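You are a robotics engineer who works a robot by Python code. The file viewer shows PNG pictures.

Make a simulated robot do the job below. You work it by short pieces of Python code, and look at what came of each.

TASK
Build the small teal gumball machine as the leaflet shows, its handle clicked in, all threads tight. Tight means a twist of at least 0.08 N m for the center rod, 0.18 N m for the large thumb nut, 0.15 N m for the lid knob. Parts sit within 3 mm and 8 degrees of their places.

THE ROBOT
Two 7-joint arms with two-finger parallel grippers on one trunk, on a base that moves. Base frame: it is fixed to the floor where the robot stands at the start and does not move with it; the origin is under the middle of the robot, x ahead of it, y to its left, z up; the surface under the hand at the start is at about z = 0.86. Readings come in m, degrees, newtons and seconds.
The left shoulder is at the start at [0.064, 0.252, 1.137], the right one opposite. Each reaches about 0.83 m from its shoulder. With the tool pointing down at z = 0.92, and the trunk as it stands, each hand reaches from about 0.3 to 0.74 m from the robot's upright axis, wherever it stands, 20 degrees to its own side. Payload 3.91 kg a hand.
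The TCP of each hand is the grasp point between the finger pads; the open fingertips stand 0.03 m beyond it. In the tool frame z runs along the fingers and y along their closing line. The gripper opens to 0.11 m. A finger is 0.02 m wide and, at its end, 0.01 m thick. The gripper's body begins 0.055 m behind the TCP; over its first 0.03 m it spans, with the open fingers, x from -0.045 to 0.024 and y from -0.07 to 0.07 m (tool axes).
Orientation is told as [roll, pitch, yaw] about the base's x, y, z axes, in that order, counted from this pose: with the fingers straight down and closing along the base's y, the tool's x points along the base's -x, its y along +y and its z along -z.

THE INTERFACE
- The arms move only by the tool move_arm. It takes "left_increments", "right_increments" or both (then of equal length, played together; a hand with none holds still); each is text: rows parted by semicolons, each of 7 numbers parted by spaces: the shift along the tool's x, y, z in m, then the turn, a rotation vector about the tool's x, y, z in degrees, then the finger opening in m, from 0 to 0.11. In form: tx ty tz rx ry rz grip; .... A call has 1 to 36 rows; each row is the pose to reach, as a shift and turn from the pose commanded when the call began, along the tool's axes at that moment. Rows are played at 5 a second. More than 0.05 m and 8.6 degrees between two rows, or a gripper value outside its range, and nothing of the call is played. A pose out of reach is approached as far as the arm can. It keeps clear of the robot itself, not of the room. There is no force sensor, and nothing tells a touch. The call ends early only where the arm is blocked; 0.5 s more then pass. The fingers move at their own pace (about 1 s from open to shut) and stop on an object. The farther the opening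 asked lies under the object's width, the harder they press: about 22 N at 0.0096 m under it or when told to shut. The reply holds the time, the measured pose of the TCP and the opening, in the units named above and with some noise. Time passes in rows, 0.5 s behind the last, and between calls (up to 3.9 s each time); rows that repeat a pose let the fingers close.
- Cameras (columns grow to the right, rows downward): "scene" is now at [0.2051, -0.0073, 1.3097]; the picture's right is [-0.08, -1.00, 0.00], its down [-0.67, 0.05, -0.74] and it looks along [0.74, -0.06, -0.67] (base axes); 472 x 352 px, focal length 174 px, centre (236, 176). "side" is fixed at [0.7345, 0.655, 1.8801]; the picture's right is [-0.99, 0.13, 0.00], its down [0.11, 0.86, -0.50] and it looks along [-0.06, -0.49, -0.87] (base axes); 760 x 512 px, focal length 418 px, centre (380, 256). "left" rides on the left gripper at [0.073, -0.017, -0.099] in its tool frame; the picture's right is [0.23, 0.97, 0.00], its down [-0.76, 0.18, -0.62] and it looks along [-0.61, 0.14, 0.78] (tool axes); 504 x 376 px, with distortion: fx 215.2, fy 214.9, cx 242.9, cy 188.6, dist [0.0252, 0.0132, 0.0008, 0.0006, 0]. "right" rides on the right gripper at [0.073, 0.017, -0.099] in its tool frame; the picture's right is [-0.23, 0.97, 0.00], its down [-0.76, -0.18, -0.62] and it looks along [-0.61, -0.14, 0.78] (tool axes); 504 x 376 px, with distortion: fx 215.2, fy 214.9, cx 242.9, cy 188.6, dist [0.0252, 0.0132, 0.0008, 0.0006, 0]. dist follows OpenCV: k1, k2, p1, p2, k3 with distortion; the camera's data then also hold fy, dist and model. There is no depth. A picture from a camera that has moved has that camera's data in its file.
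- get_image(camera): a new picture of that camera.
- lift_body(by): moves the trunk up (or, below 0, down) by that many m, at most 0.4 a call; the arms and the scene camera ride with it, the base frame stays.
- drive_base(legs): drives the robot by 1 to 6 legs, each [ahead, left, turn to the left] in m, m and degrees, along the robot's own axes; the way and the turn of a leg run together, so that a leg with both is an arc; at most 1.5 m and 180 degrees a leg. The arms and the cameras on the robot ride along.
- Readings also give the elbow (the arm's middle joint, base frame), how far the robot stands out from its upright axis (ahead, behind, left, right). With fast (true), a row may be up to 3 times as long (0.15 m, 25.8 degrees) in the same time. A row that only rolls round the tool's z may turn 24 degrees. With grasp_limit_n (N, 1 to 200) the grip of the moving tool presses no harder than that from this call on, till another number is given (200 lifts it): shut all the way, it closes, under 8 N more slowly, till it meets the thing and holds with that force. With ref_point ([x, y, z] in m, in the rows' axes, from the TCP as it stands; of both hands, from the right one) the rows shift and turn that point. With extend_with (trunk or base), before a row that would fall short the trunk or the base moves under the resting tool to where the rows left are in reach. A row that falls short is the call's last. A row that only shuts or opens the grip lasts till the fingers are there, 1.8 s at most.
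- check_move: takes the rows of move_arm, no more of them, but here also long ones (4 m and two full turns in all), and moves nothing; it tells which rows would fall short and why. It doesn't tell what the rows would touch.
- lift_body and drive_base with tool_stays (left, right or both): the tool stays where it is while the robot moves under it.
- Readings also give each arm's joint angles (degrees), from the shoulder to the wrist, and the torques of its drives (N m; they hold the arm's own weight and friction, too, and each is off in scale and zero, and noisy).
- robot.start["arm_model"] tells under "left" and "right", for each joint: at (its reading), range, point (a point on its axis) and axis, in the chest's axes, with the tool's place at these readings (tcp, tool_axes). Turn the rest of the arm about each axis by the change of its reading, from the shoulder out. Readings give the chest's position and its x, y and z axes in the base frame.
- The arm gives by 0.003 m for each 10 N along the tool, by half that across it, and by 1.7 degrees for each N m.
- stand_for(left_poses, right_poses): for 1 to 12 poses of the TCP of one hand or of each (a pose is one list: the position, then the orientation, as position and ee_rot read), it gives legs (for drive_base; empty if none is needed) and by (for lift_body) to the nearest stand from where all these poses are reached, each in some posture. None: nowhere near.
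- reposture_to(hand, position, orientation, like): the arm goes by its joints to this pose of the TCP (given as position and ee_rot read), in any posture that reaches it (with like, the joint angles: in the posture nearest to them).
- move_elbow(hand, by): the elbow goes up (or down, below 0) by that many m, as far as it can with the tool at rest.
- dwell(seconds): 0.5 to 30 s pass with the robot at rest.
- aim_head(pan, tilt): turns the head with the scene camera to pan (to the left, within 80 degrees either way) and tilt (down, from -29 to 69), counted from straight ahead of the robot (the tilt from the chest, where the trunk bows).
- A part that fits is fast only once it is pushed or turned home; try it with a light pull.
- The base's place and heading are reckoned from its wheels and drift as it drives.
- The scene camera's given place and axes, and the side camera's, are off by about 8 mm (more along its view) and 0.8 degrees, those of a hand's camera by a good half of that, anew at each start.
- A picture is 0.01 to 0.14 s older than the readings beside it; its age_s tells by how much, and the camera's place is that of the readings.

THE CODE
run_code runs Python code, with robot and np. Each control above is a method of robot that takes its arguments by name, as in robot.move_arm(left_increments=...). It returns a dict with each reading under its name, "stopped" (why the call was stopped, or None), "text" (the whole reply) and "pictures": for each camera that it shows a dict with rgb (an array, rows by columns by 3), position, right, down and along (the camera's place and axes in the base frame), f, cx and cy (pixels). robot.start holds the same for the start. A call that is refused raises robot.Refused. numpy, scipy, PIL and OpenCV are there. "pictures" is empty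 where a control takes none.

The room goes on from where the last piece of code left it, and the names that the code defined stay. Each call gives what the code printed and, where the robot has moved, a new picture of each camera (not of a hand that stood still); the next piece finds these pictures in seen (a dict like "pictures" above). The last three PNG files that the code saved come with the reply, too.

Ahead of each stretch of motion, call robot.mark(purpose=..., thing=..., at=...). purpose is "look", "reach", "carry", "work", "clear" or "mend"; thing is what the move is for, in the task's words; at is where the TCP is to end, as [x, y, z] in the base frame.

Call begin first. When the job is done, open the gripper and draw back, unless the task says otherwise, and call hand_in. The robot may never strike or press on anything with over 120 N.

Request:
begin()

```text
The code runs in /workdir/runs/start0.
time_s: 0.0
left_position: [0.4848, 0.3101, 1.1311]
left_ee_rot: [0.0, 0.0, 0.0]
left_grip_width: 0.1101
left_joint angles: [-8.8, 134.2, 45.9, 98.4, 124.4, -86.0, 37.0]
left_joint torques: [15.52, 5.57, 5.67, -4.27, 0.0, -0.07, -0.14]
left_elbow: [0.2275, 0.4767, 1.3221]
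right_position: [0.404, -0.1508, 1.1849]
right_ee_rot: [0.0, -0.1, -0.2]
right_grip_width: 0.1099
right_joint angles: [133.7, 34.1, -67.3, 107.2, -64.9, 115.2, -98.3]
right_joint torques: [13.57, -1.37, 7.13, -2.25, -0.03, -0.13, 0.07]
right_elbow: [0.3405, -0.4183, 1.2322]
trunk travel left (down, up): [-0.4, 0.114]
robot x, y, heading: [0.0003, 0.0005, 0.4]
stands out: [0.537, 0.291, 0.557, 0.488]
chest position: [0.046, -0.0012, 1.1459]
chest axes: [[0.8926, 0.0, -0.4508], [0.0, 1.0, 0.0], [0.4508, 0.0, 0.8926]]
head pan, tilt: [-4.6, 42.1]
at 0 s; pictures: scene, right, left, side
```

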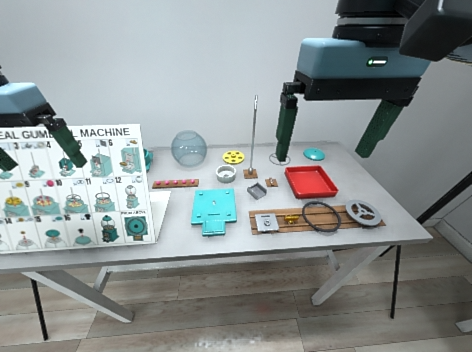

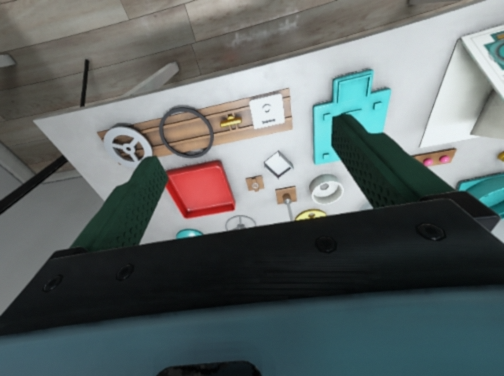

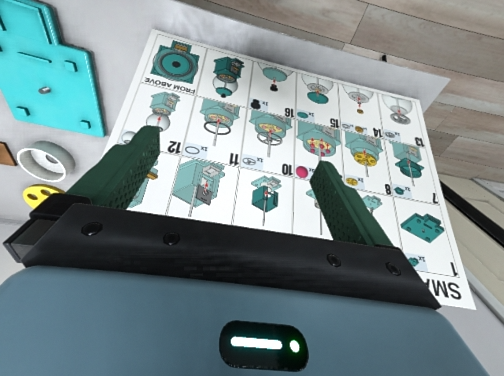

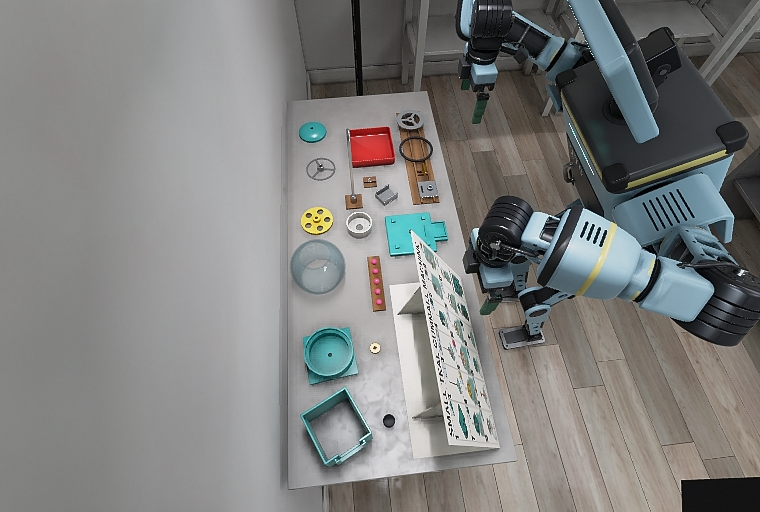

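```python
import cv2, json
from PIL import Image
print(robot.start.keys())
for k,v in robot.start['pictures'].items():
    print(k,{a:b for a,b in v.items() if a!='rgb'})
print(robot.start['arm_model'])
def sv(name,rgb,box=None,s=3,rot=False):
    im=rgb if box is None else rgb[box[1]:box[3],box[0]:box[2]]
    im=cv2.resize(np.ascontiguousarray(im),None,fx=s,fy=s,interpolation=cv2.INTER_CUBIC)
    if rot: im=im[::-1,::-1]
    Image.fromarray(np.ascontiguousarray(im)).save(name+'.png')
P=robot.start['pictures']
sv('a',P['left']['rgb'],(100,20,480,320),4,True)
sv('b',P['scene']['rgb'],(0,110,180,260),7)
sv('c',P['side']['rgb'],(270,80,530,500),3)
```

```text
dict_keys(['stopped', 'text', 'time_s', 'left_position', 'left_ee_rot', 'left_grip_width', 'left_joint angles', 'left_joint torques', 'left_elbow', 'right_position', 'right_ee_rot', 'right_grip_width', 'right_joint angles', 'right_joint torques', 'right_elbow', 'trunk travel left (down, up)', 'robot x, y, heading', 'stands out', 'chest position', 'chest axes', 'head pan, tilt', 'pictures', 'arm_model'])
scene {'position': array([ 0.2051, -0.0073,  1.3097]), 'right': array([-0.0802, -0.9968,  0.    ]), 'down': array([-0.6684,  0.0538, -0.7419]), 'along': array([ 0.7395, -0.0595, -0.6705]), 'f': 173.8, 'cx': 236.0, 'cy': 176.0, 'age_s': 0.122}
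right {'position': array([ 0.3324, -0.1319,  1.2844]), 'right': array([0.228 , 0.9736, 0.0017]), 'down': array([ 0.7611, -0.1794,  0.6233]), 'along': array([ 0.6073, -0.1409, -0.782 ]), 'f': 215.2, 'cx': 242.9, 'cy': 188.6, 'fy': 214.9, 'dist': array([0.0252, 0.0132, 0.0008, 0.0006, 0.    ]), 'model': 'radial', 'age_s': 0.131}
left {'position': array([0.4116, 0.2932, 1.2295]), 'right': array([-2.288e-01,  9.734e-01,  5.000e-04]), 'down': array([0.7608, 0.1785, 0.624 ]), 'along': array([ 0.6073,  0.1431, -0.7815]), 'f': 215.2, 'cx': 242.9, 'cy': 188.6, 'fy': 214.9, 'dist': array([0.0252, 0.0132, 0.0008, 0.0006, 0.    ]), 'model': 'radial', 'age_s': 0.109}
side {'position': array([0.7345, 0.655 , 1.8801]), 'right': array([-0.9916,  0.1295,  0.    ]), 'down': array([ 0.1124,  0.8606, -0.4967]), 'along': array([-0.0643, -0.4925, -0.8679]), 'f': 418.1, 'cx': 380.0, 'cy': 256.0, 'age_s': 0.104}
{'left': {'at': [-8.79, 134.22, 45.88, 98.37, 124.36, -86.02, 36.95], 'range': [[-66.0, 170.0], [-23.0, 147.0], [-147.0, 147.0], [2.0, 144.0], [-164.0, 164.0], [-115.0, 115.0], [-172.0, 172.0]], 'point': [[0.02, 0.182, 0.0], [0.02, 0.252, 0.0], [0.0306, 0.3236, 0.0688], [0.0785, 0.4755, 0.2414], [0.158, 0.4356, 0.2929], [0.3132, 0.3103, 0.355], [0.338, 0.3104, 0.3059]], 'axis': [[0.0, -1.0, 0.0], [0.9883, 0.0, -0.1528], [-0.1066, -0.7167, -0.6892], [0.6333, 0.4855, -0.6027], [-0.7429, 0.5997, -0.2975], [-0.5366, -0.7991, -0.2711], [-0.4509, 0.0, 0.8926]], 'slides': [False, False, False, False, False, False, False], 'tcp': [0.3989, 0.3104, 0.1854], 'tool_axes': [[-0.8926, 0.0, -0.4509], [0.0, 1.0, 0.0], [0.4509, 0.0, -0.8926]]}, 'right': {'at': [133.74, 34.12, -67.3, 107.17, -64.87, 115.16, -98.31], 'range': [[-66.0, 170.0], [-23.0, 147.0], [-147.0, 147.0], [2.0, 144.0], [-164.0, 164.0],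 [-115.0, 115.0], [-172.0, 172.0]], 'point': [[0.02, -0.182, 0.0], [0.02, -0.252, 0.0], [0.0797, -0.308, 0.0571], [0.2223, -0.4158, 0.2096], [0.2331, -0.3371, 0.2748], [0.2175, -0.1501, 0.3666], [0.2423, -0.15, 0.3175]], 'axis': [[0.0, -1.0, 0.0], [0.6914, 0.0, -0.7225], [0.5981, -0.561, 0.5723], [-0.7942, -0.3195, 0.5168], [-0.0743, 0.8953, 0.4393], [-0.8833, 0.1454, -0.4458], [0.4506, 0.0005, -0.8927]], 'slides': [False, False, False, False, False, False, False], 'tcp': [0.3032, -0.15, 0.1969], 'tool_axes': [[-0.8927, 0.0009, -0.4506], [0.0006, 1.0, 0.0008], [0.4506, 0.0005, -0.8927]]}}
at 0 s; pictures: a.png, b.png, c.png
```

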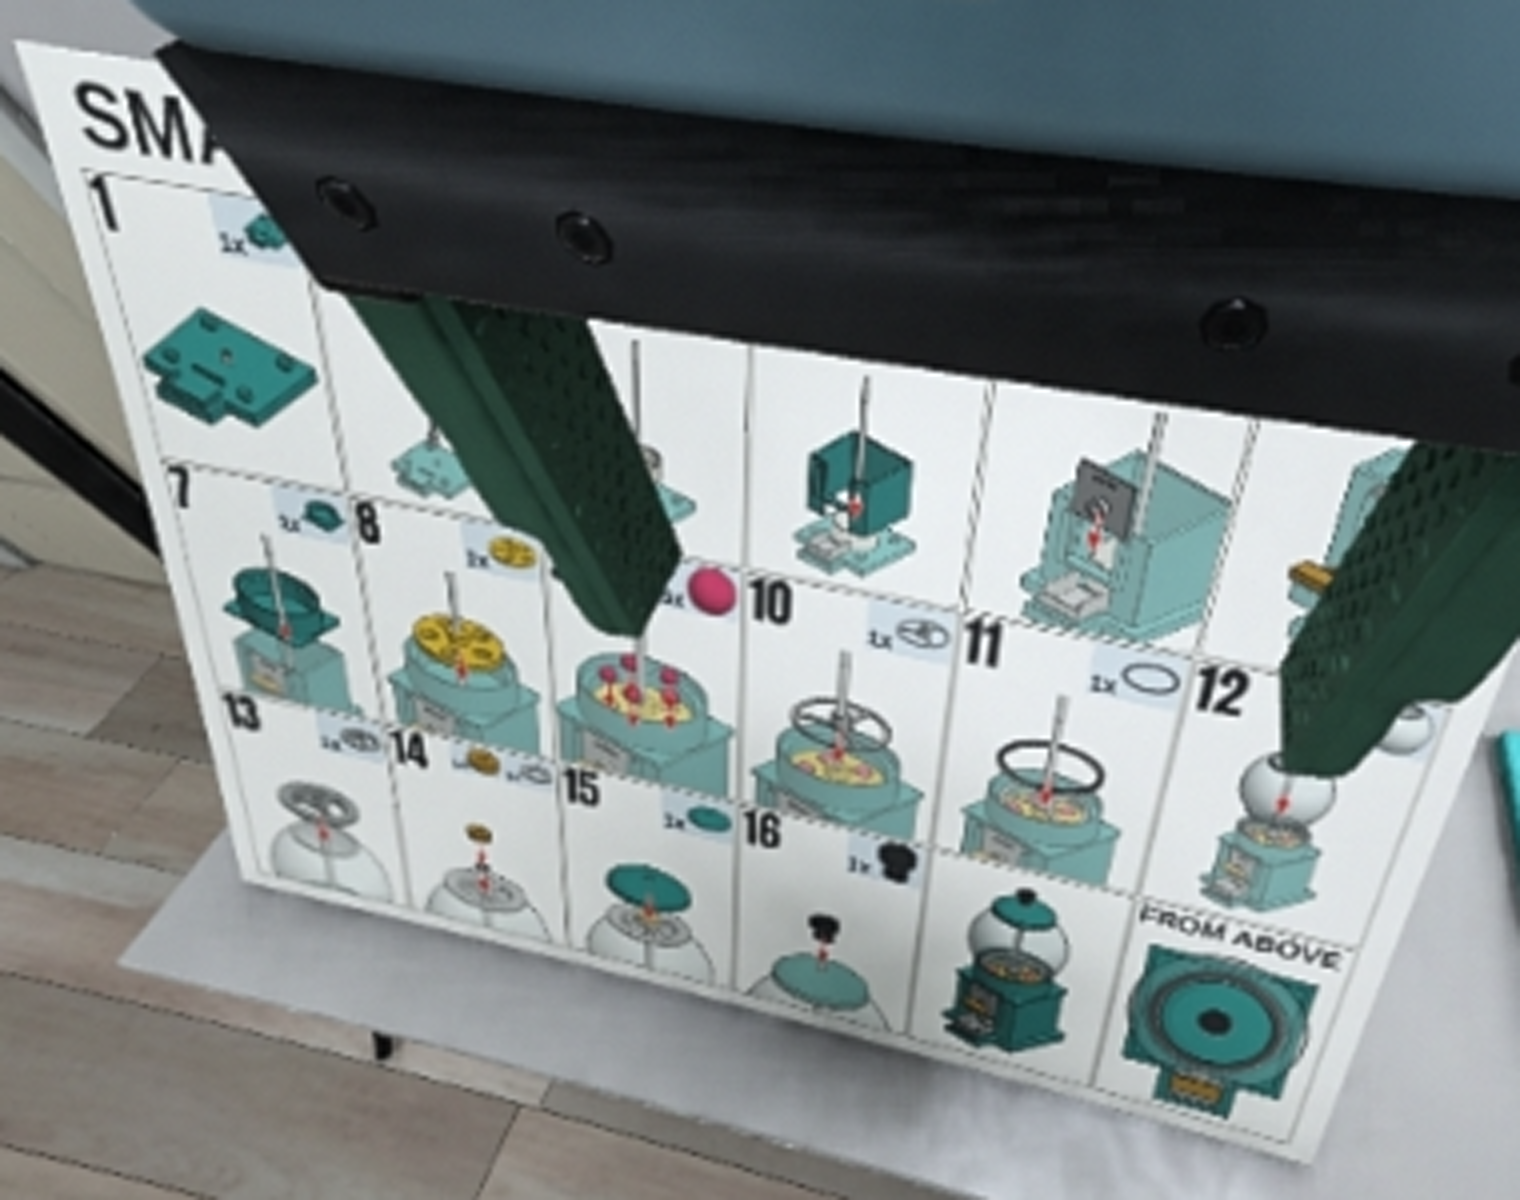

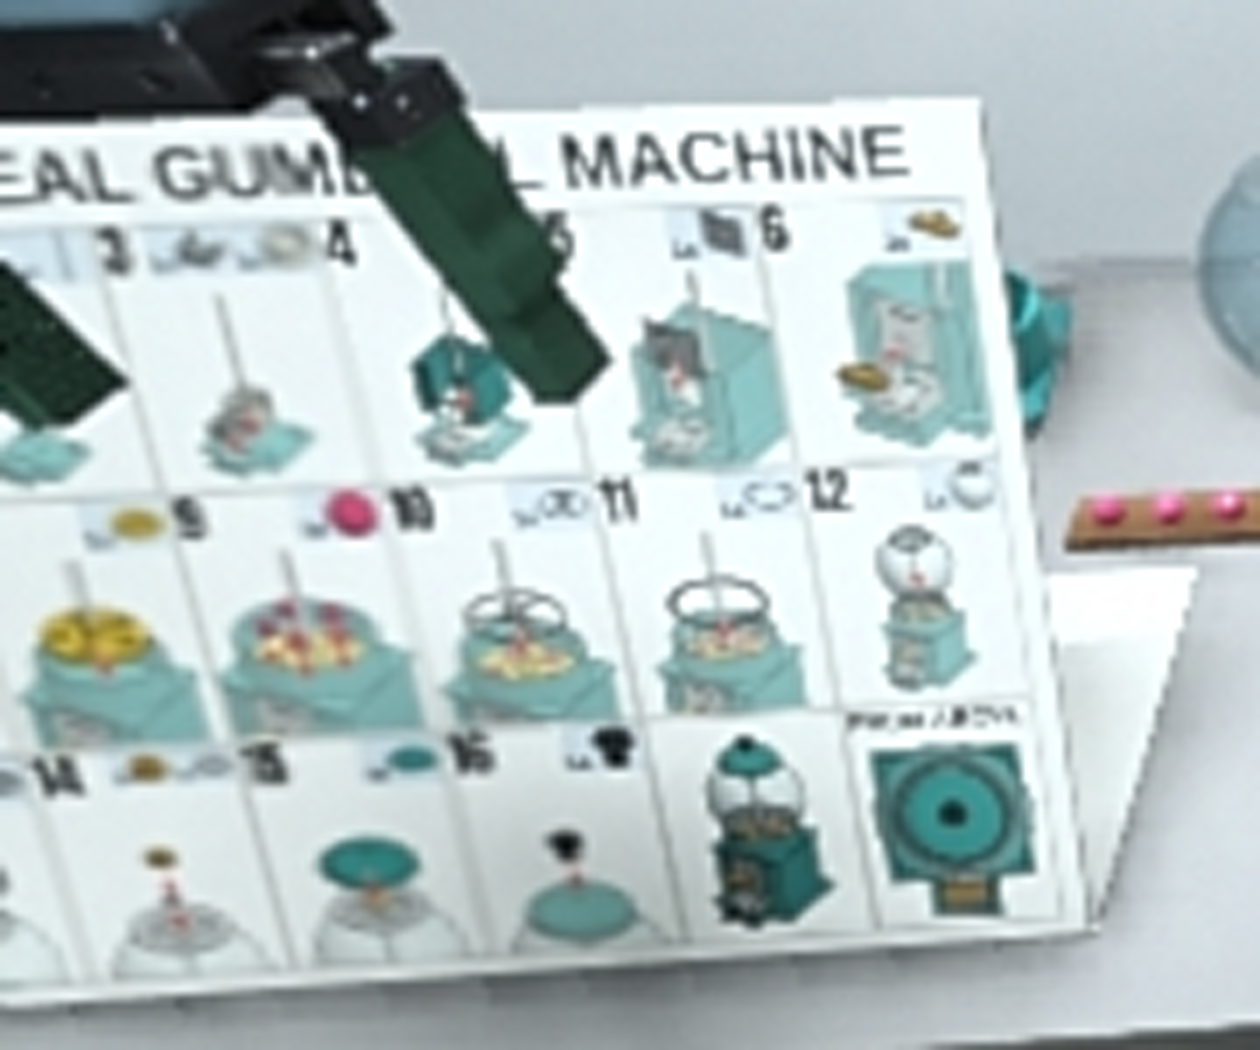

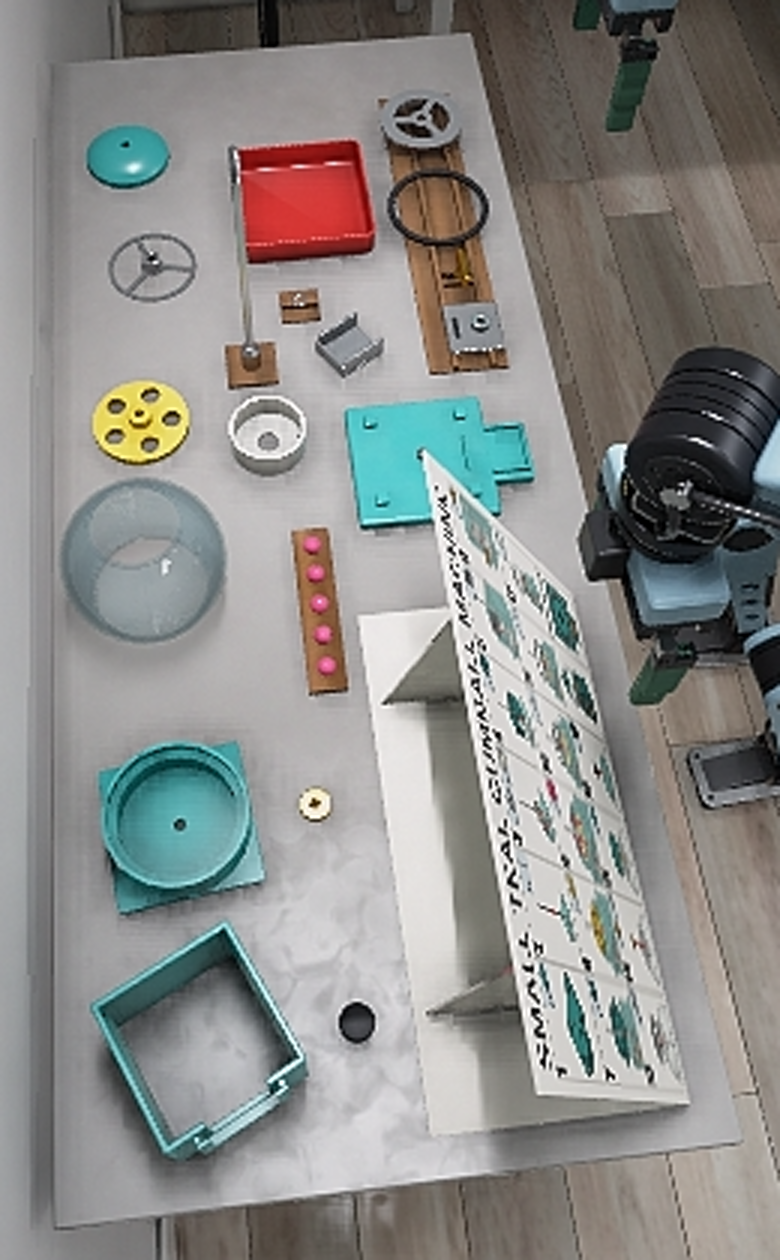

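```python
def grab(cam,n=6):
    ims=[];meta=[]
    for i in range(n):
        r=robot.get_image(camera=cam)
        p=r['pictures'][cam]; ims.append(p['rgb'].astype(np.float32)); meta.append(p)
    out=dict(meta[-1]); out['rgb']=np.clip(np.mean(ims,0)+.5,0,255).astype(np.uint8)
    for k in ['position','right','down','along']:
        out[k]=np.mean([m[k] for m in meta],0)
    out['r']={k:v for k,v in r.items() if k!='pictures'}
    out['ims']=ims
    return out
r=robot.get_image(camera='side'); print(r.keys()); print(r['text'])
S0={c:grab(c,6) for c in ['scene','side','left','right']}
print(S0['side']['r'])
for c in S0: print(c, np.std(S0[c]['ims'],0).mean())
sv('a',S0['right']['rgb'],(80,50,420,250),4,True)
sv('b',S0['scene']['rgb'],(140,80,400,250),5)
sv('c',S0['side']['rgb'],(280,100,460,300),6)
```

```text
dict_keys(['stopped', 'text', 'taken', 'pictures'])
taken
{'stopped': None, 'text': 'taken', 'taken': ''}
scene 0.6793764
side 0.6620164
left 5.257618
right 3.7057126
at 0 s; pictures: a.png, b.png, c.png
```

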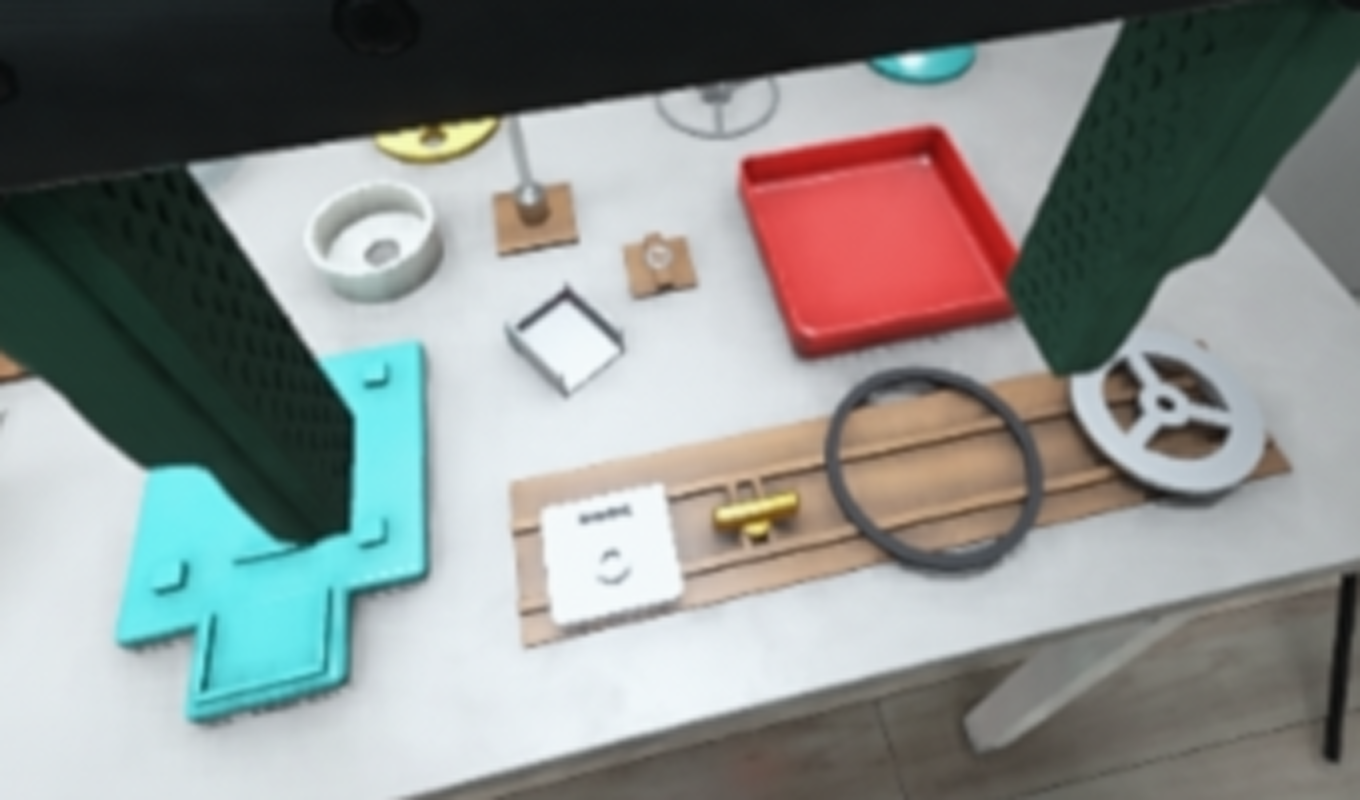

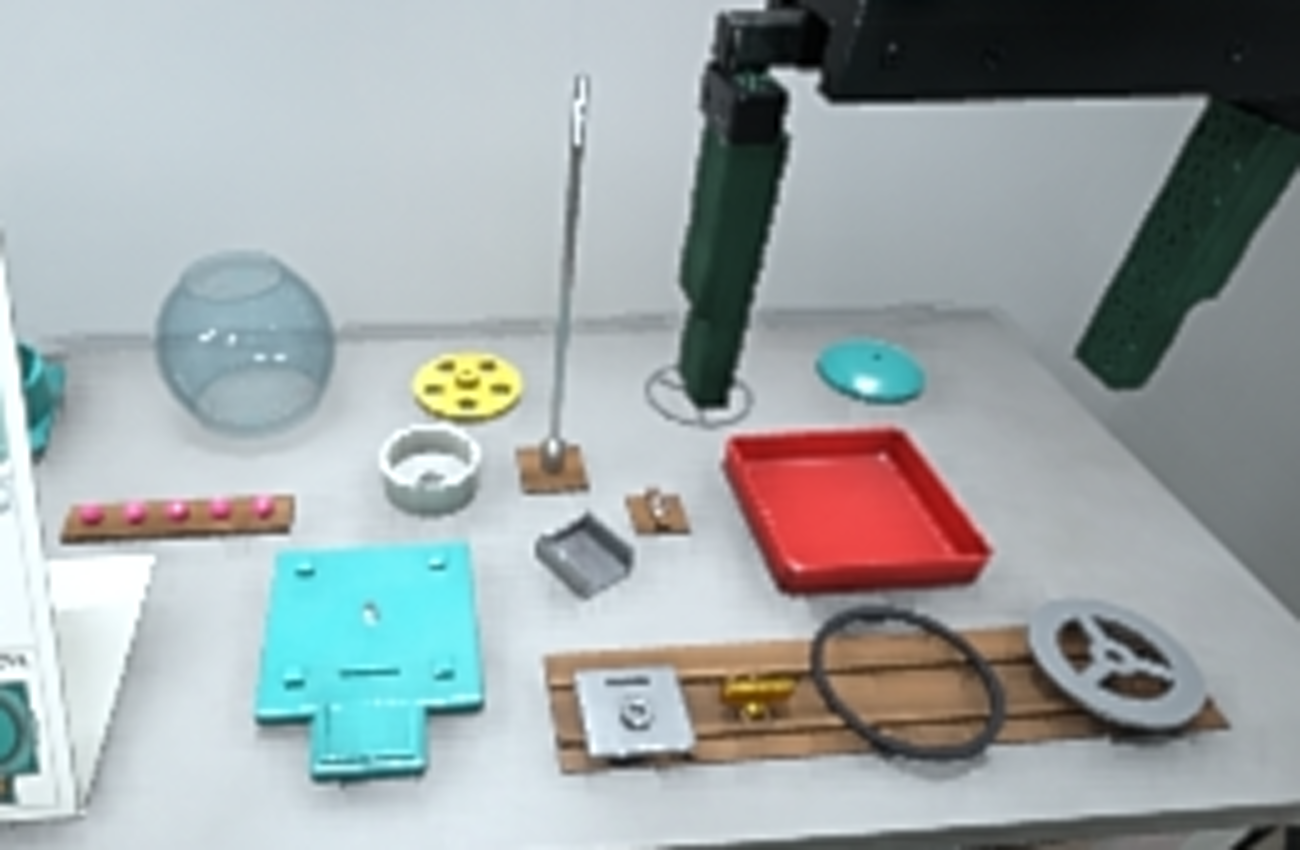

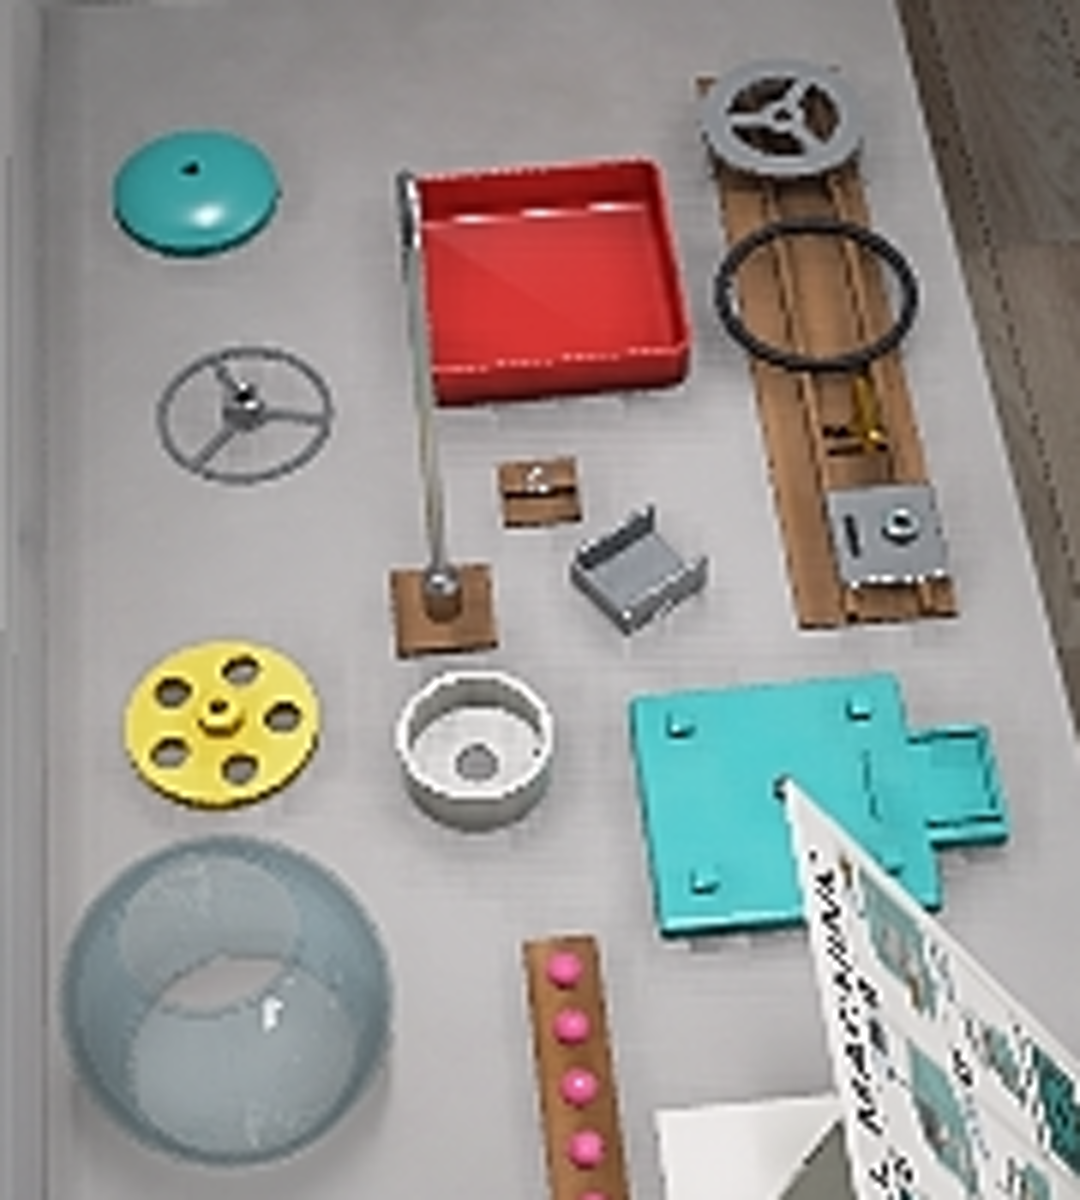

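```python
from scipy.spatial.transform import Rotation as Rot
from scipy.optimize import least_squares
np.set_printoptions(precision=4,suppress=True,linewidth=160)
def camR(p):
    R=np.stack([p['right'],p['down'],p['along']],1); U,_,V=np.linalg.svd(R); return U@V
def Kd(p):
    K=np.array([[p['f'],0,p['cx']],[0,p.get('fy',p['f']),p['cy']],[0,0,1.]])
    return K,np.array(p.get('dist',np.zeros(5)),float)
def ray(p,uv):
    K,d=Kd(p)
    x=cv2.undistortPoints(np.array(uv,float).reshape(-1,1,2),K,d).reshape(-1,2)
    v=np.c_[x,np.ones(len(x))]@camR(p).T
    v/=np.linalg.norm(v,axis=1,keepdims=True)
    return v[0] if np.ndim(uv)==1 else v
def proj(p,X):
    K,d=Kd(p); Xc=(np.array(X,float).reshape(-1,3)-p['position'])@camR(p)
    x=Xc[:,0]/Xc[:,2]; y=Xc[:,1]/Xc[:,2]; r2=x*x+y*y
    k=1+d[0]*r2+d[1]*r2**2+d[4]*r2**3
    xd=x*k+2*d[2]*x*y+d[3]*(r2+2*x*x); yd=y*k+d[2]*(r2+2*y*y)+2*d[3]*x*y
    uv=np.c_[K[0,0]*xd+K[0,2],K[1,1]*yd+K[1,2]]
    return uv[0] if np.ndim(X)==1 else uv
def onz(p,uv,z):
    v=ray(p,uv); t=(z-p['position'][2])/v[...,2]
    return p['position']+v*np.asarray(t)[...,None]
def tri(obs):
    A=np.zeros((3,3));b=np.zeros(3)
    for p,uv in obs:
        v=ray(p,uv);M=np.eye(3)-np.outer(v,v);A+=M;b+=M@p['position']
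    X=np.linalg.solve(A,b)
    return X,[np.round(proj(p,X)-uv,1) for p,uv in obs]
def cs(x,y,x0,y0,s): return np.array([x0+(x+.5)/s-.5,y0+(y+.5)/s-.5])
sc=lambda x,y:(S0['scene'],cs(x,y,140,80,5))
sd=lambda x,y:(S0['side'],cs(x,y,280,100,6))
rr=lambda x,y:(S0['right'],cs(1359-x,799-y,80,50,4))
pts={'rodtop':[sc(582,78),sd(405,178)],
'lidhole':[sc(877,356),sd(191,168)],
'wheelhub':[sc(467,374),sd(217,707)],
'topring':[sc(1117,656),sd(783,114),rr(1165,403)],
'washer':[sc(655,499),sd(537,477),rr(657,257)],
'board_nl':[sc(561,771),sd(957,612),rr(524,645)],
'board_fl':[sc(545,657),sd(800,625),rr(511,483)],
'board_nr':[sc(1227,724),sd(838,68),rr(1291,468)],
'base_fr':[sc(469,543),sd(632,697),rr(420,343)],
'base_hole':[sc(370,612),sd(783,788)],
'ball1':[sc(262,507),sd(564,968)],
'cuphole':[sc(432,480),sd(477,762),rr(380,252)],
'mech':[sc(637,712),sd(900,523),rr(614,566)],
'rodstand_nl':[sc(524,492),sd(498,650),rr(499,254)],
}
for k,o in pts.items(): print(k,*tri(o))
sv('c',S0['side']['rgb'],(285,310,425,480),7)
```

```text
rodtop [ 0.7135 -0.1084  1.155 ] [array([ 1.5, -1.7]), array([0.5, 2.5])]
lidhole [ 0.822  -0.4146  0.8834] [array([ 1.9, -1.5]), array([0.7, 3.1])]
wheelhub [ 0.8247 -0.0513  0.883 ] [array([ 1.7, -1.6]), array([1.6, 3.1])]
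topring [ 0.4898 -0.414   0.8859] [array([ 1.1, -0.5]), array([0.9, 2.4]), array([-1.5,  2.2])]
washer [ 0.6537 -0.1762  0.878 ] [array([ 1.8, -0.3]), array([2. , 3.1]), array([-0. ,  3.1])]
board_nl [ 0.4536 -0.0759  0.8681] [array([ 1.6, -1.1]), array([2.1, 1.9]), array([-0.3,  2.5])]
board_fl [ 0.5325 -0.0775  0.8666] [array([ 1.4, -1.1]), array([2.3, 2.3]), array([-0.7,  2.3])]
board_nr [ 0.4489 -0.4636  0.8707] [array([ 1.8, -0.5]), array([0.8, 2.4]), array([-0.9,  2. ])]
base_fr [ 0.6228 -0.0368  0.8772] [array([ 1.4, -0.6]), array([2.3, 2.6]), array([-0.5,  2.7])]
base_hole [0.5623 0.0291 0.8878] [array([ 1.7, -1.7]), array([1.7, 2. ])]
ball1 [0.6751 0.1082 0.8786] [array([ 1.8, -1.7]), array([2.1, 2.5])]
cuphole [ 0.701  -0.0136  0.8685] [array([ 1.2, -0.8]), array([2.5, 2.9]), array([-0.9,  2.3])]
mech [ 0.4752 -0.1216  0.8845] [array([ 1.6, -0.5]), array([2.2, 2.1]), array([-0.2,  3.6])]
rodstand_nl [ 0.6851 -0.0827  0.8646] [array([ 1.3, -0.6]), array([1.8, 2.5]), array([-0.3,  1.9])]
at 0 s; pictures: c.png
```

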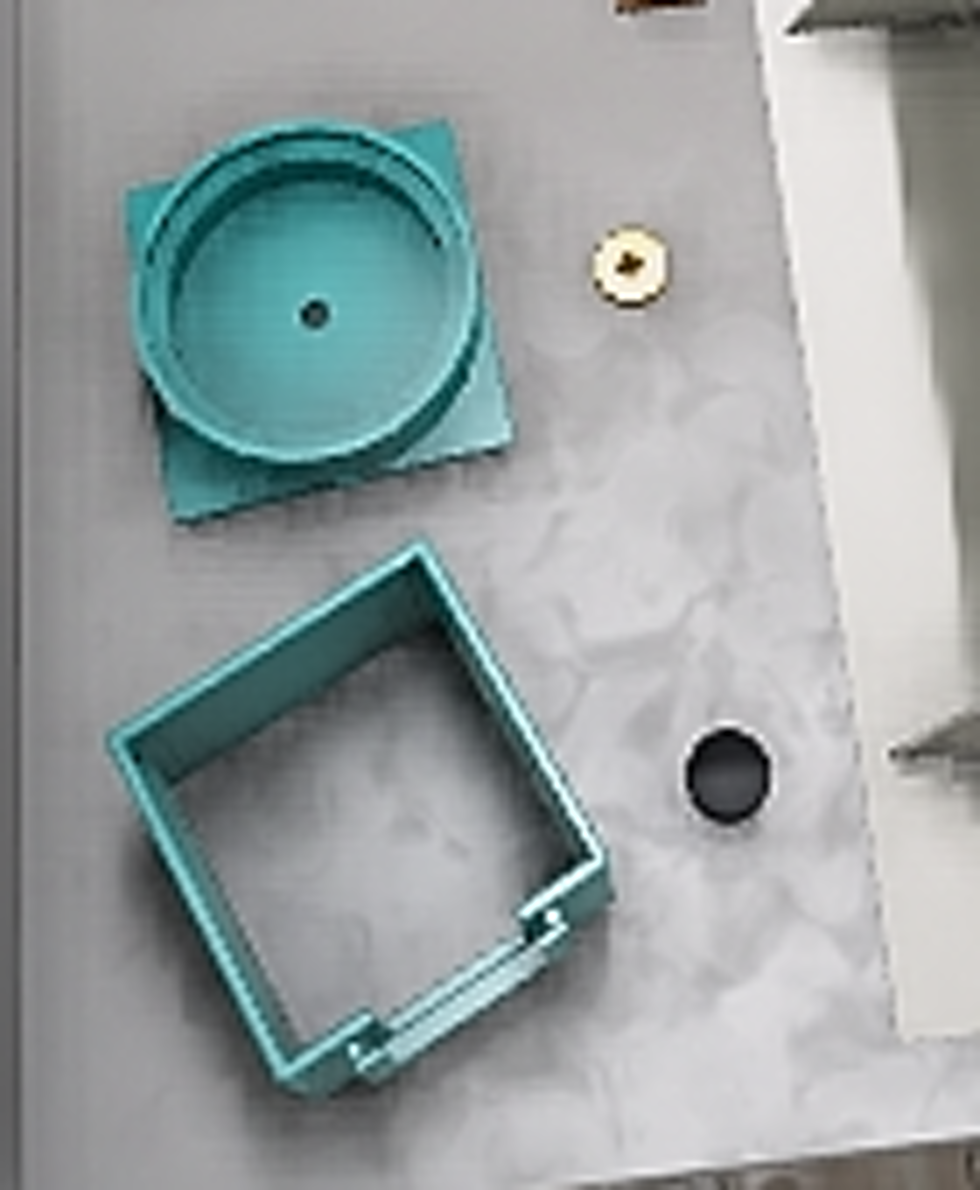

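```python
ll=lambda x,y:(S0['left'],cs(1519-x,1199-y,100,20,4))
sd3=lambda x,y:(S0['side'],cs(x,y,270,80,3))
sc7=lambda x,y:(S0['scene'],cs(x,y,0,110,7))
sd7=lambda x,y:(S0['side'],cs(x,y,285,310,7))
for k,o in {'TL':[ll(15,40),sd3(535,1095)],'BL':[ll(243,882),sd3(688,1103)],'TR':[sc7(980,98),sd3(425,450)],'BR':[sc7(1090,930),ll(1310,1163)],'table_nl':[ll(118,963),sd3(740,1141)]}.items(): print(k,*tri(o))
for n,a,z in [('nut',sd7(630,265),.87),('knob',sd7(728,775),.885),('hopper',sd7(314,314),.87),('b1',sd7(420,540),.96),('b2',sd7(108,740),.96),('b3',sd7(283,1085),.96),('b4',sd7(607,863),.96),
  ('t1',sd3(52,68),.86),('t2',sd3(470,33),.86),('t3',sd3(55,1228),.86),('t4',sd3(740,1141),.86),('stand1',sd3(358,616),.86),('stand2',sd3(430,1135),.86),('globe',sd3(144,560),.92)]:
    print(n,onz(*a,z))
for i in range(3):
    p=robot.get_image(camera='left')['pictures']['left']; print(p['position'],p['along'],p['right'])
print(robot.check_move(left_increments='0.1 0 0 0 0 0 0.11'))
Image.fromarray(cv2.resize(S0['side']['rgb'],None,fx=2,fy=2,interpolation=cv2.INTER_CUBIC)).save('a.png')
```

```text
TL [0.609  0.599  1.1166] [array([-4.7,  0.5]), array([2.2, 1.1])]
BL [0.4559 0.5979 0.8539] [array([-1.6,  1.1]), array([1. , 0.3])]
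TR [0.6021 0.1801 1.1328] [array([ 1.7, -1.3]), array([1.4, 1.7])]
BR [0.449  0.1842 0.8739] [array([ 1.4, -2.1]), array([ 2.4, -4.2])]
table_nl [0.422  0.6275 0.846 ] [array([-2.2,  1.5]), array([1.2, 0.2])]
nut [0.7067 0.3385 0.87  ]
knob [0.6966 0.513  0.885 ]
hopper [0.8187 0.3416 0.87  ]
b1 [0.7838 0.4442 0.96  ]
b2 [0.8809 0.4901 0.96  ]
b3 [0.8353 0.5888 0.96  ]
b4 [0.7378 0.543  0.96  ]
t1 [ 0.9056 -0.5917  0.86  ]
t2 [ 0.4024 -0.5884  0.86  ]
t3 [0.9274 0.6181 0.86  ]
t4 [0.4287 0.6271 0.86  ]
stand1 [0.6465 0.1689 0.86  ]
stand2 [0.6532 0.5938 0.86  ]
globe [0.8286 0.1199 0.92  ]
[0.4116 0.2932 1.2295] [ 0.6073  0.1431 -0.7815] [-0.2288  0.9734  0.0005]
[0.4116 0.2932 1.2295] [ 0.6073  0.1431 -0.7815] [-0.2288  0.9734  0.0005]
[0.4116 0.2932 1.2295] [ 0.6073  0.1431 -0.7815] [-0.2288  0.9734  0.0005]
{'stopped': None, 'text': 'every row is in reach', 'every row is in reach': '', 'pictures': {}}
at 0 s; pictures: scene, side, a.png
```

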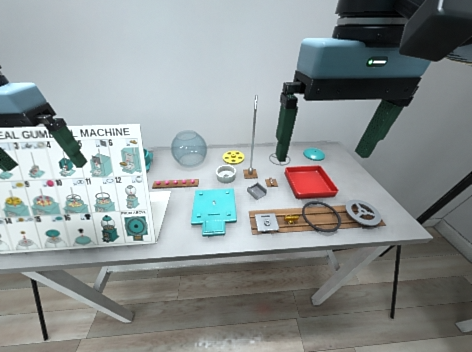

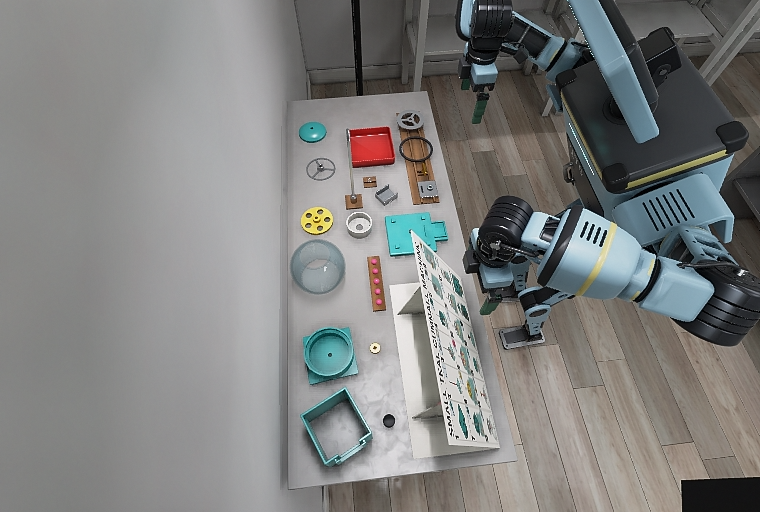

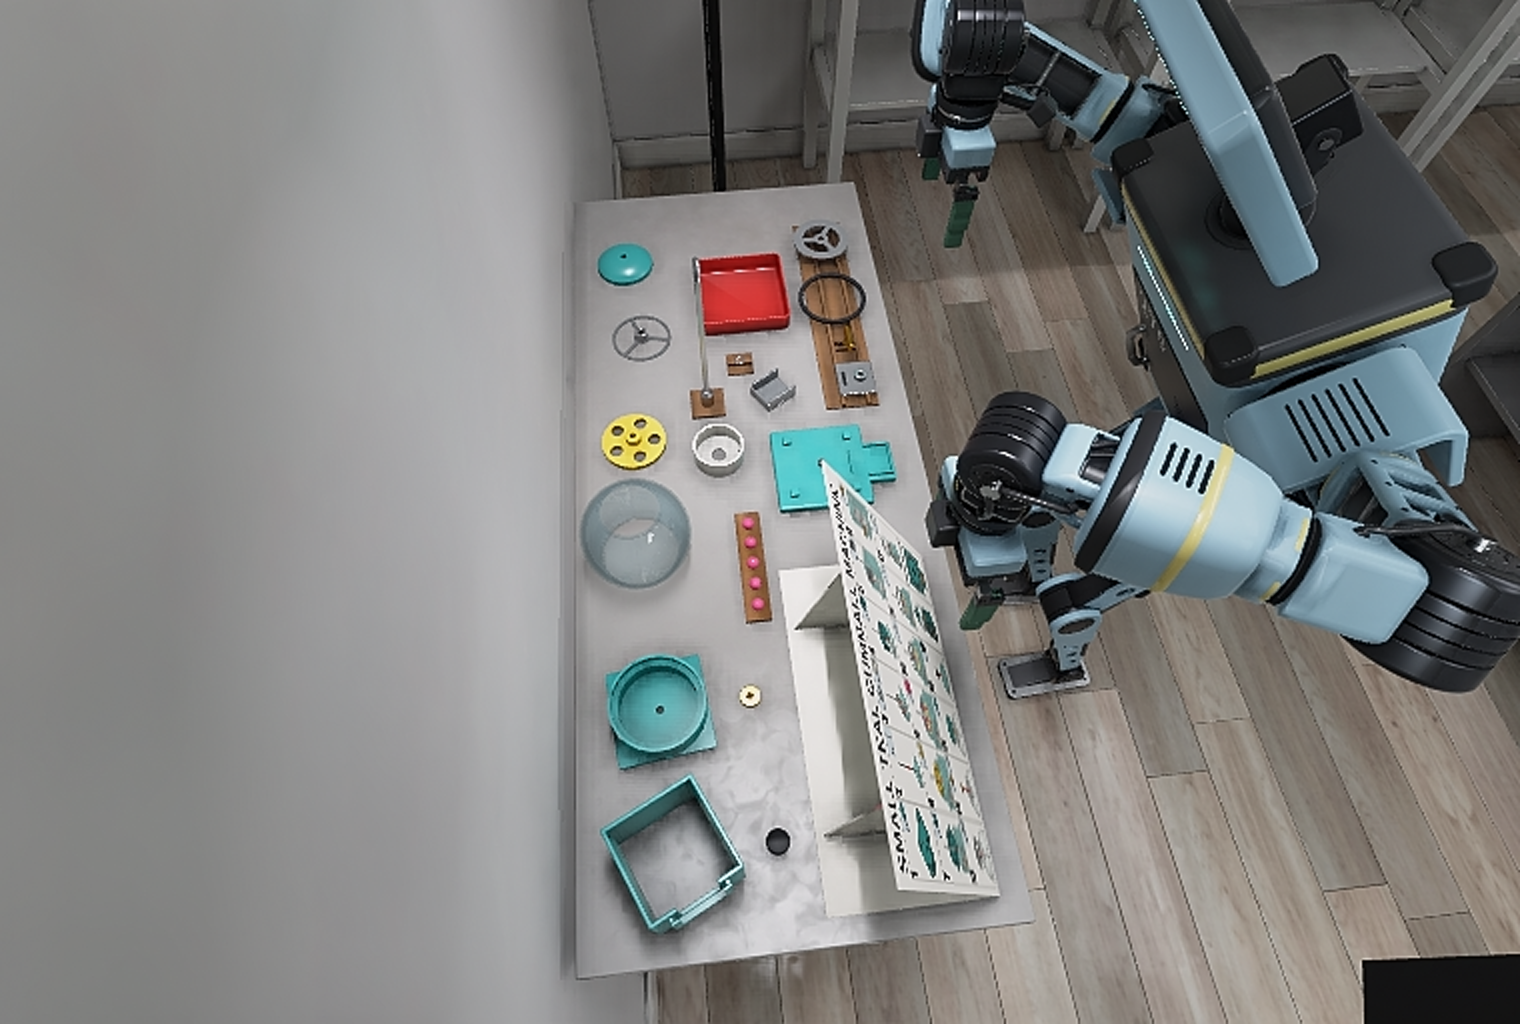

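```python
import pickle
from scipy.spatial.transform import Slerp
R0=np.diag([-1.,1,-1])
def RR(r=0,p=0,y=0): return Rot.from_euler('xyz',[r,p,y],degrees=True).as_matrix()@R0
def rpy(R): return Rot.from_matrix(R@R0.T).as_euler('xyz',degrees=True)
def Rz(a): return Rot.from_euler('z',a,degrees=True).as_matrix()
def rv(v): return Rot.from_rotvec(np.array(v,float),degrees=True).as_matrix()
A=lambda *a:np.array(a,float)
ST=dict(robot.start)
CMD={'left':[A(0.4848,0.3101,1.1311),RR(),0.11],'right':[A(0.404,-0.1508,1.1849),RR(),0.11]}
def meas(h,r=None):
    r=r or ST; return np.array(r[h+'_position']),RR(*r[h+'_ee_rot'])
def upd(r):
    for k,v in r.items():
        if k!='pictures': ST[k]=v
    return r
def resync(h):
    p,R=meas(h); CMD[h][0]=p; CMD[h][1]=R
def path(start,wps,v=0.04,w=7.,smooth=2):
    P=[start[0]];Rs=[start[1]];G=[start[2]];T=[0.]
    for q in wps:
        p=P[-1] if q[0] is None else np.array(q[0],float); R=Rs[-1] if q[1] is None else q[1]
        g=G[-1] if len(q)<3 or q[2] is None else q[2]
        vv=q[3] if len(q)>3 else v
        ang=np.degrees(Rot.from_matrix(Rs[-1].T@R).magnitude())
        T.append(T[-1]+max(np.linalg.norm(p-P[-1])/vv,ang/w,abs(g-G[-1])/0.03,1e-3));P.append(p);Rs.append(R);G.append(g)
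    T=np.array(T);P=np.array(P);sl=Slerp(T,Rot.from_matrix(np.array(Rs)))
    tot=T[-1]+smooth
    def f(u):
        t=u*tot-np.linspace(0,smooth,9); t=np.clip(t,0,T[-1])
        p=np.stack([np.interp(t,T,P[:,i]) for i in range(3)],1).mean(0)
        return p,sl(t).mean().as_matrix(),np.interp(t,T,G).mean()
    return f,tot
def rows_of(c,seq):
    out=[]
    for p,R,g in seq:
        t=c[1].T@(p-c[0]); r=Rot.from_matrix(c[1].T@R).as_rotvec(degrees=True)
        out.append(' '.join('%.5f'%x for x in t)+' '+' '.join('%.3f'%x for x in r)+' %.4f'%min(max(g,0),0.11))
    return '; '.join(out)
def plan(left=None,right=None,v=0.04,w=7.,smooth=2,start=None):
    start=start or CMD
    fs={h:path(start[h],q,v,w,smooth) for h,q in (('left',left),('right',right)) if q}
    n=max(1,int(np.ceil(max(t for f,t in fs.values())-1e-6)))
    return {h:[f((i+1)/n) for i in range(n)] for h,(f,t) in fs.items()}
def status(hs=('left','right')):
    for h in hs:
        p,R=meas(h); e=Rot.from_matrix(R@CMD[h][1].T).as_rotvec(degrees=True)
        print(h,'pos',p,'rot',ST[h+'_ee_rot'],'grip',ST[h+'_grip_width'],'| err mm',np.round((p-CMD[h][0])*1e3,1),'deg',np.round(e,2))
        print('   q',ST[h+'_joint angles'],'tau',ST[h+'_joint torques'],'elbow',ST[h+'_elbow'])
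    print('   t',ST['time_s'],'base',ST['robot x, y, heading'],'chest',ST['chest position'],'trunk',ST['trunk travel left (down, up)'])
def play(seqs,quiet=False,**kw):
    n=len(next(iter(seqs.values())))
    nc=int(np.ceil(n/36)); per=int(np.ceil(n/nc))
    for i in range(0,n,per):
        a={h+'_increments':rows_of(CMD[h],s[i:i+per]) for h,s in seqs.items()}
        r=upd(robot.move_arm(**a,**kw))
        for h,s in seqs.items(): CMD[h]=list(s[i:i+per][-1])
        if r['stopped']:
            print('STOPPED',r['stopped']); status(seqs.keys())
            for h in seqs: resync(h)
            raise RuntimeError('stopped: '+r['text'][:600])
    if not quiet: status(seqs.keys())
    return r
def chk(seqs,start=None):
    start=start or CMD
    n=len(next(iter(seqs.values()))); idx=np.unique(np.linspace(0,n-1,min(n,36)).round().astype(int))
    r=robot.check_move(**{h+'_increments':rows_of(CMD[h],[s[i] for i in idx]) for h,s in seqs.items()})
    return r['text']
def go(left=None,right=None,v=0.04,w=7.,smooth=2,check=True,quiet=False,**kw):
    s=plan(left,right,v,w,smooth)
    if check:
        t=chk(s)
        if 'every row is in reach' not in t: raise RuntimeError('check: '+t)
    return play(s,quiet,**kw)
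def grip(h,g,quiet=False,**kw):
    return play({h:[(CMD[h][0],CMD[h][1],g)]},quiet,**kw)
PIC={}
def snap(name,cams,n=4):
    for c in cams:
        p=grab(c,n); p.pop('ims'); p['cam']=c; p['st']=dict(ST); PIC[name+'_'+c]=p
for c in S0:
    p=dict(S0[c]); p.pop('ims'); p['cam']=c; p['st']=dict(ST); PIC['s0_'+c]=p
Rl=RR(0,-55,0)
cam=A(0.565,0.39,1.06)+0.18*A(-0.866,0,0.5)
tcp=cam-Rl@A(0.073,-0.017,-0.099); print(tcp,((tcp+Rl[:,2]*0.03)-A(0.603,0,1.125))@A(-0.866,0,0.5))
s=plan(left=[(tcp,Rl)]); print(len(s['left']),chk(s))
robot.mark(purpose='look',thing='leaflet',at=tcp.tolist())
r=go(left=[(tcp,Rl)]); print(r['text'])
snap('l1',['left'],8)
sv('a',PIC['l1_left']['rgb'],None,3,True)
```

```text
[0.5321 0.407  1.153 ] 0.04553234284296499
10 every row is in reach
left pos [0.5324 0.4074 1.1533] rot [-0.3, -54.8, 0.0] grip 0.1101 | err mm [0.3 0.4 0.3] deg [-0.17  0.2  -0.25]
   q [5.3, 103.2, 37.7, 120.1, 71.2, -55.0, 47.7] tau [11.04, 10.47, 6.95, -2.71, -0.42, 0.39, -0.16] elbow [0.1197, 0.5708, 1.2149]
   t 2.4 base [0.0003, 0.0005, 0.4] chest [0.046, -0.0011, 1.1459] trunk [-0.4, 0.114]
time_s: 2.4
left_position: [0.5324, 0.4074, 1.1533]
left_ee_rot: [-0.3, -54.8, 0.0]
left_grip_width: 0.1101
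left_joint angles: [5.3, 103.2, 37.7, 120.1, 71.2, -55.0, 47.7]
left_joint torques: [11.04, 10.47, 6.95, -2.71, -0.42, 0.39, -0.16]
left_elbow: [0.1197, 0.5708, 1.2149]
right_position: [0.404, -0.1507, 1.185]
right_ee_rot: [0.0, -0.1, -0.2]
right_grip_width: 0.1099
right_joint angles: [133.7, 34.1, -67.3, 107.2, -64.9, 115.2, -98.3]
right_joint torques: [13.73, -1.57, 7.31, -2.2, -0.04, -0.12, 0.03]
right_elbow: [0.3405, -0.4183, 1.2322]
left joints allow a turn about the tool's z of: [250.0, -120.0]
trunk travel left (down, up): [-0.4, 0.114]
robot x, y, heading: [0.0003, 0.0005, 0.4]
stands out: [0.563, 0.291, 0.646, 0.488]
chest position: [0.046, -0.0011, 1.1459]
chest axes: [[0.8926, -0.0001, -0.4508], [0.0, 1.0, -0.0001], [0.4508, 0.0001, 0.8926]]
head pan, tilt: [-4.6, 42.1]
at 2 s; pictures: scene, left, side, a.png
```

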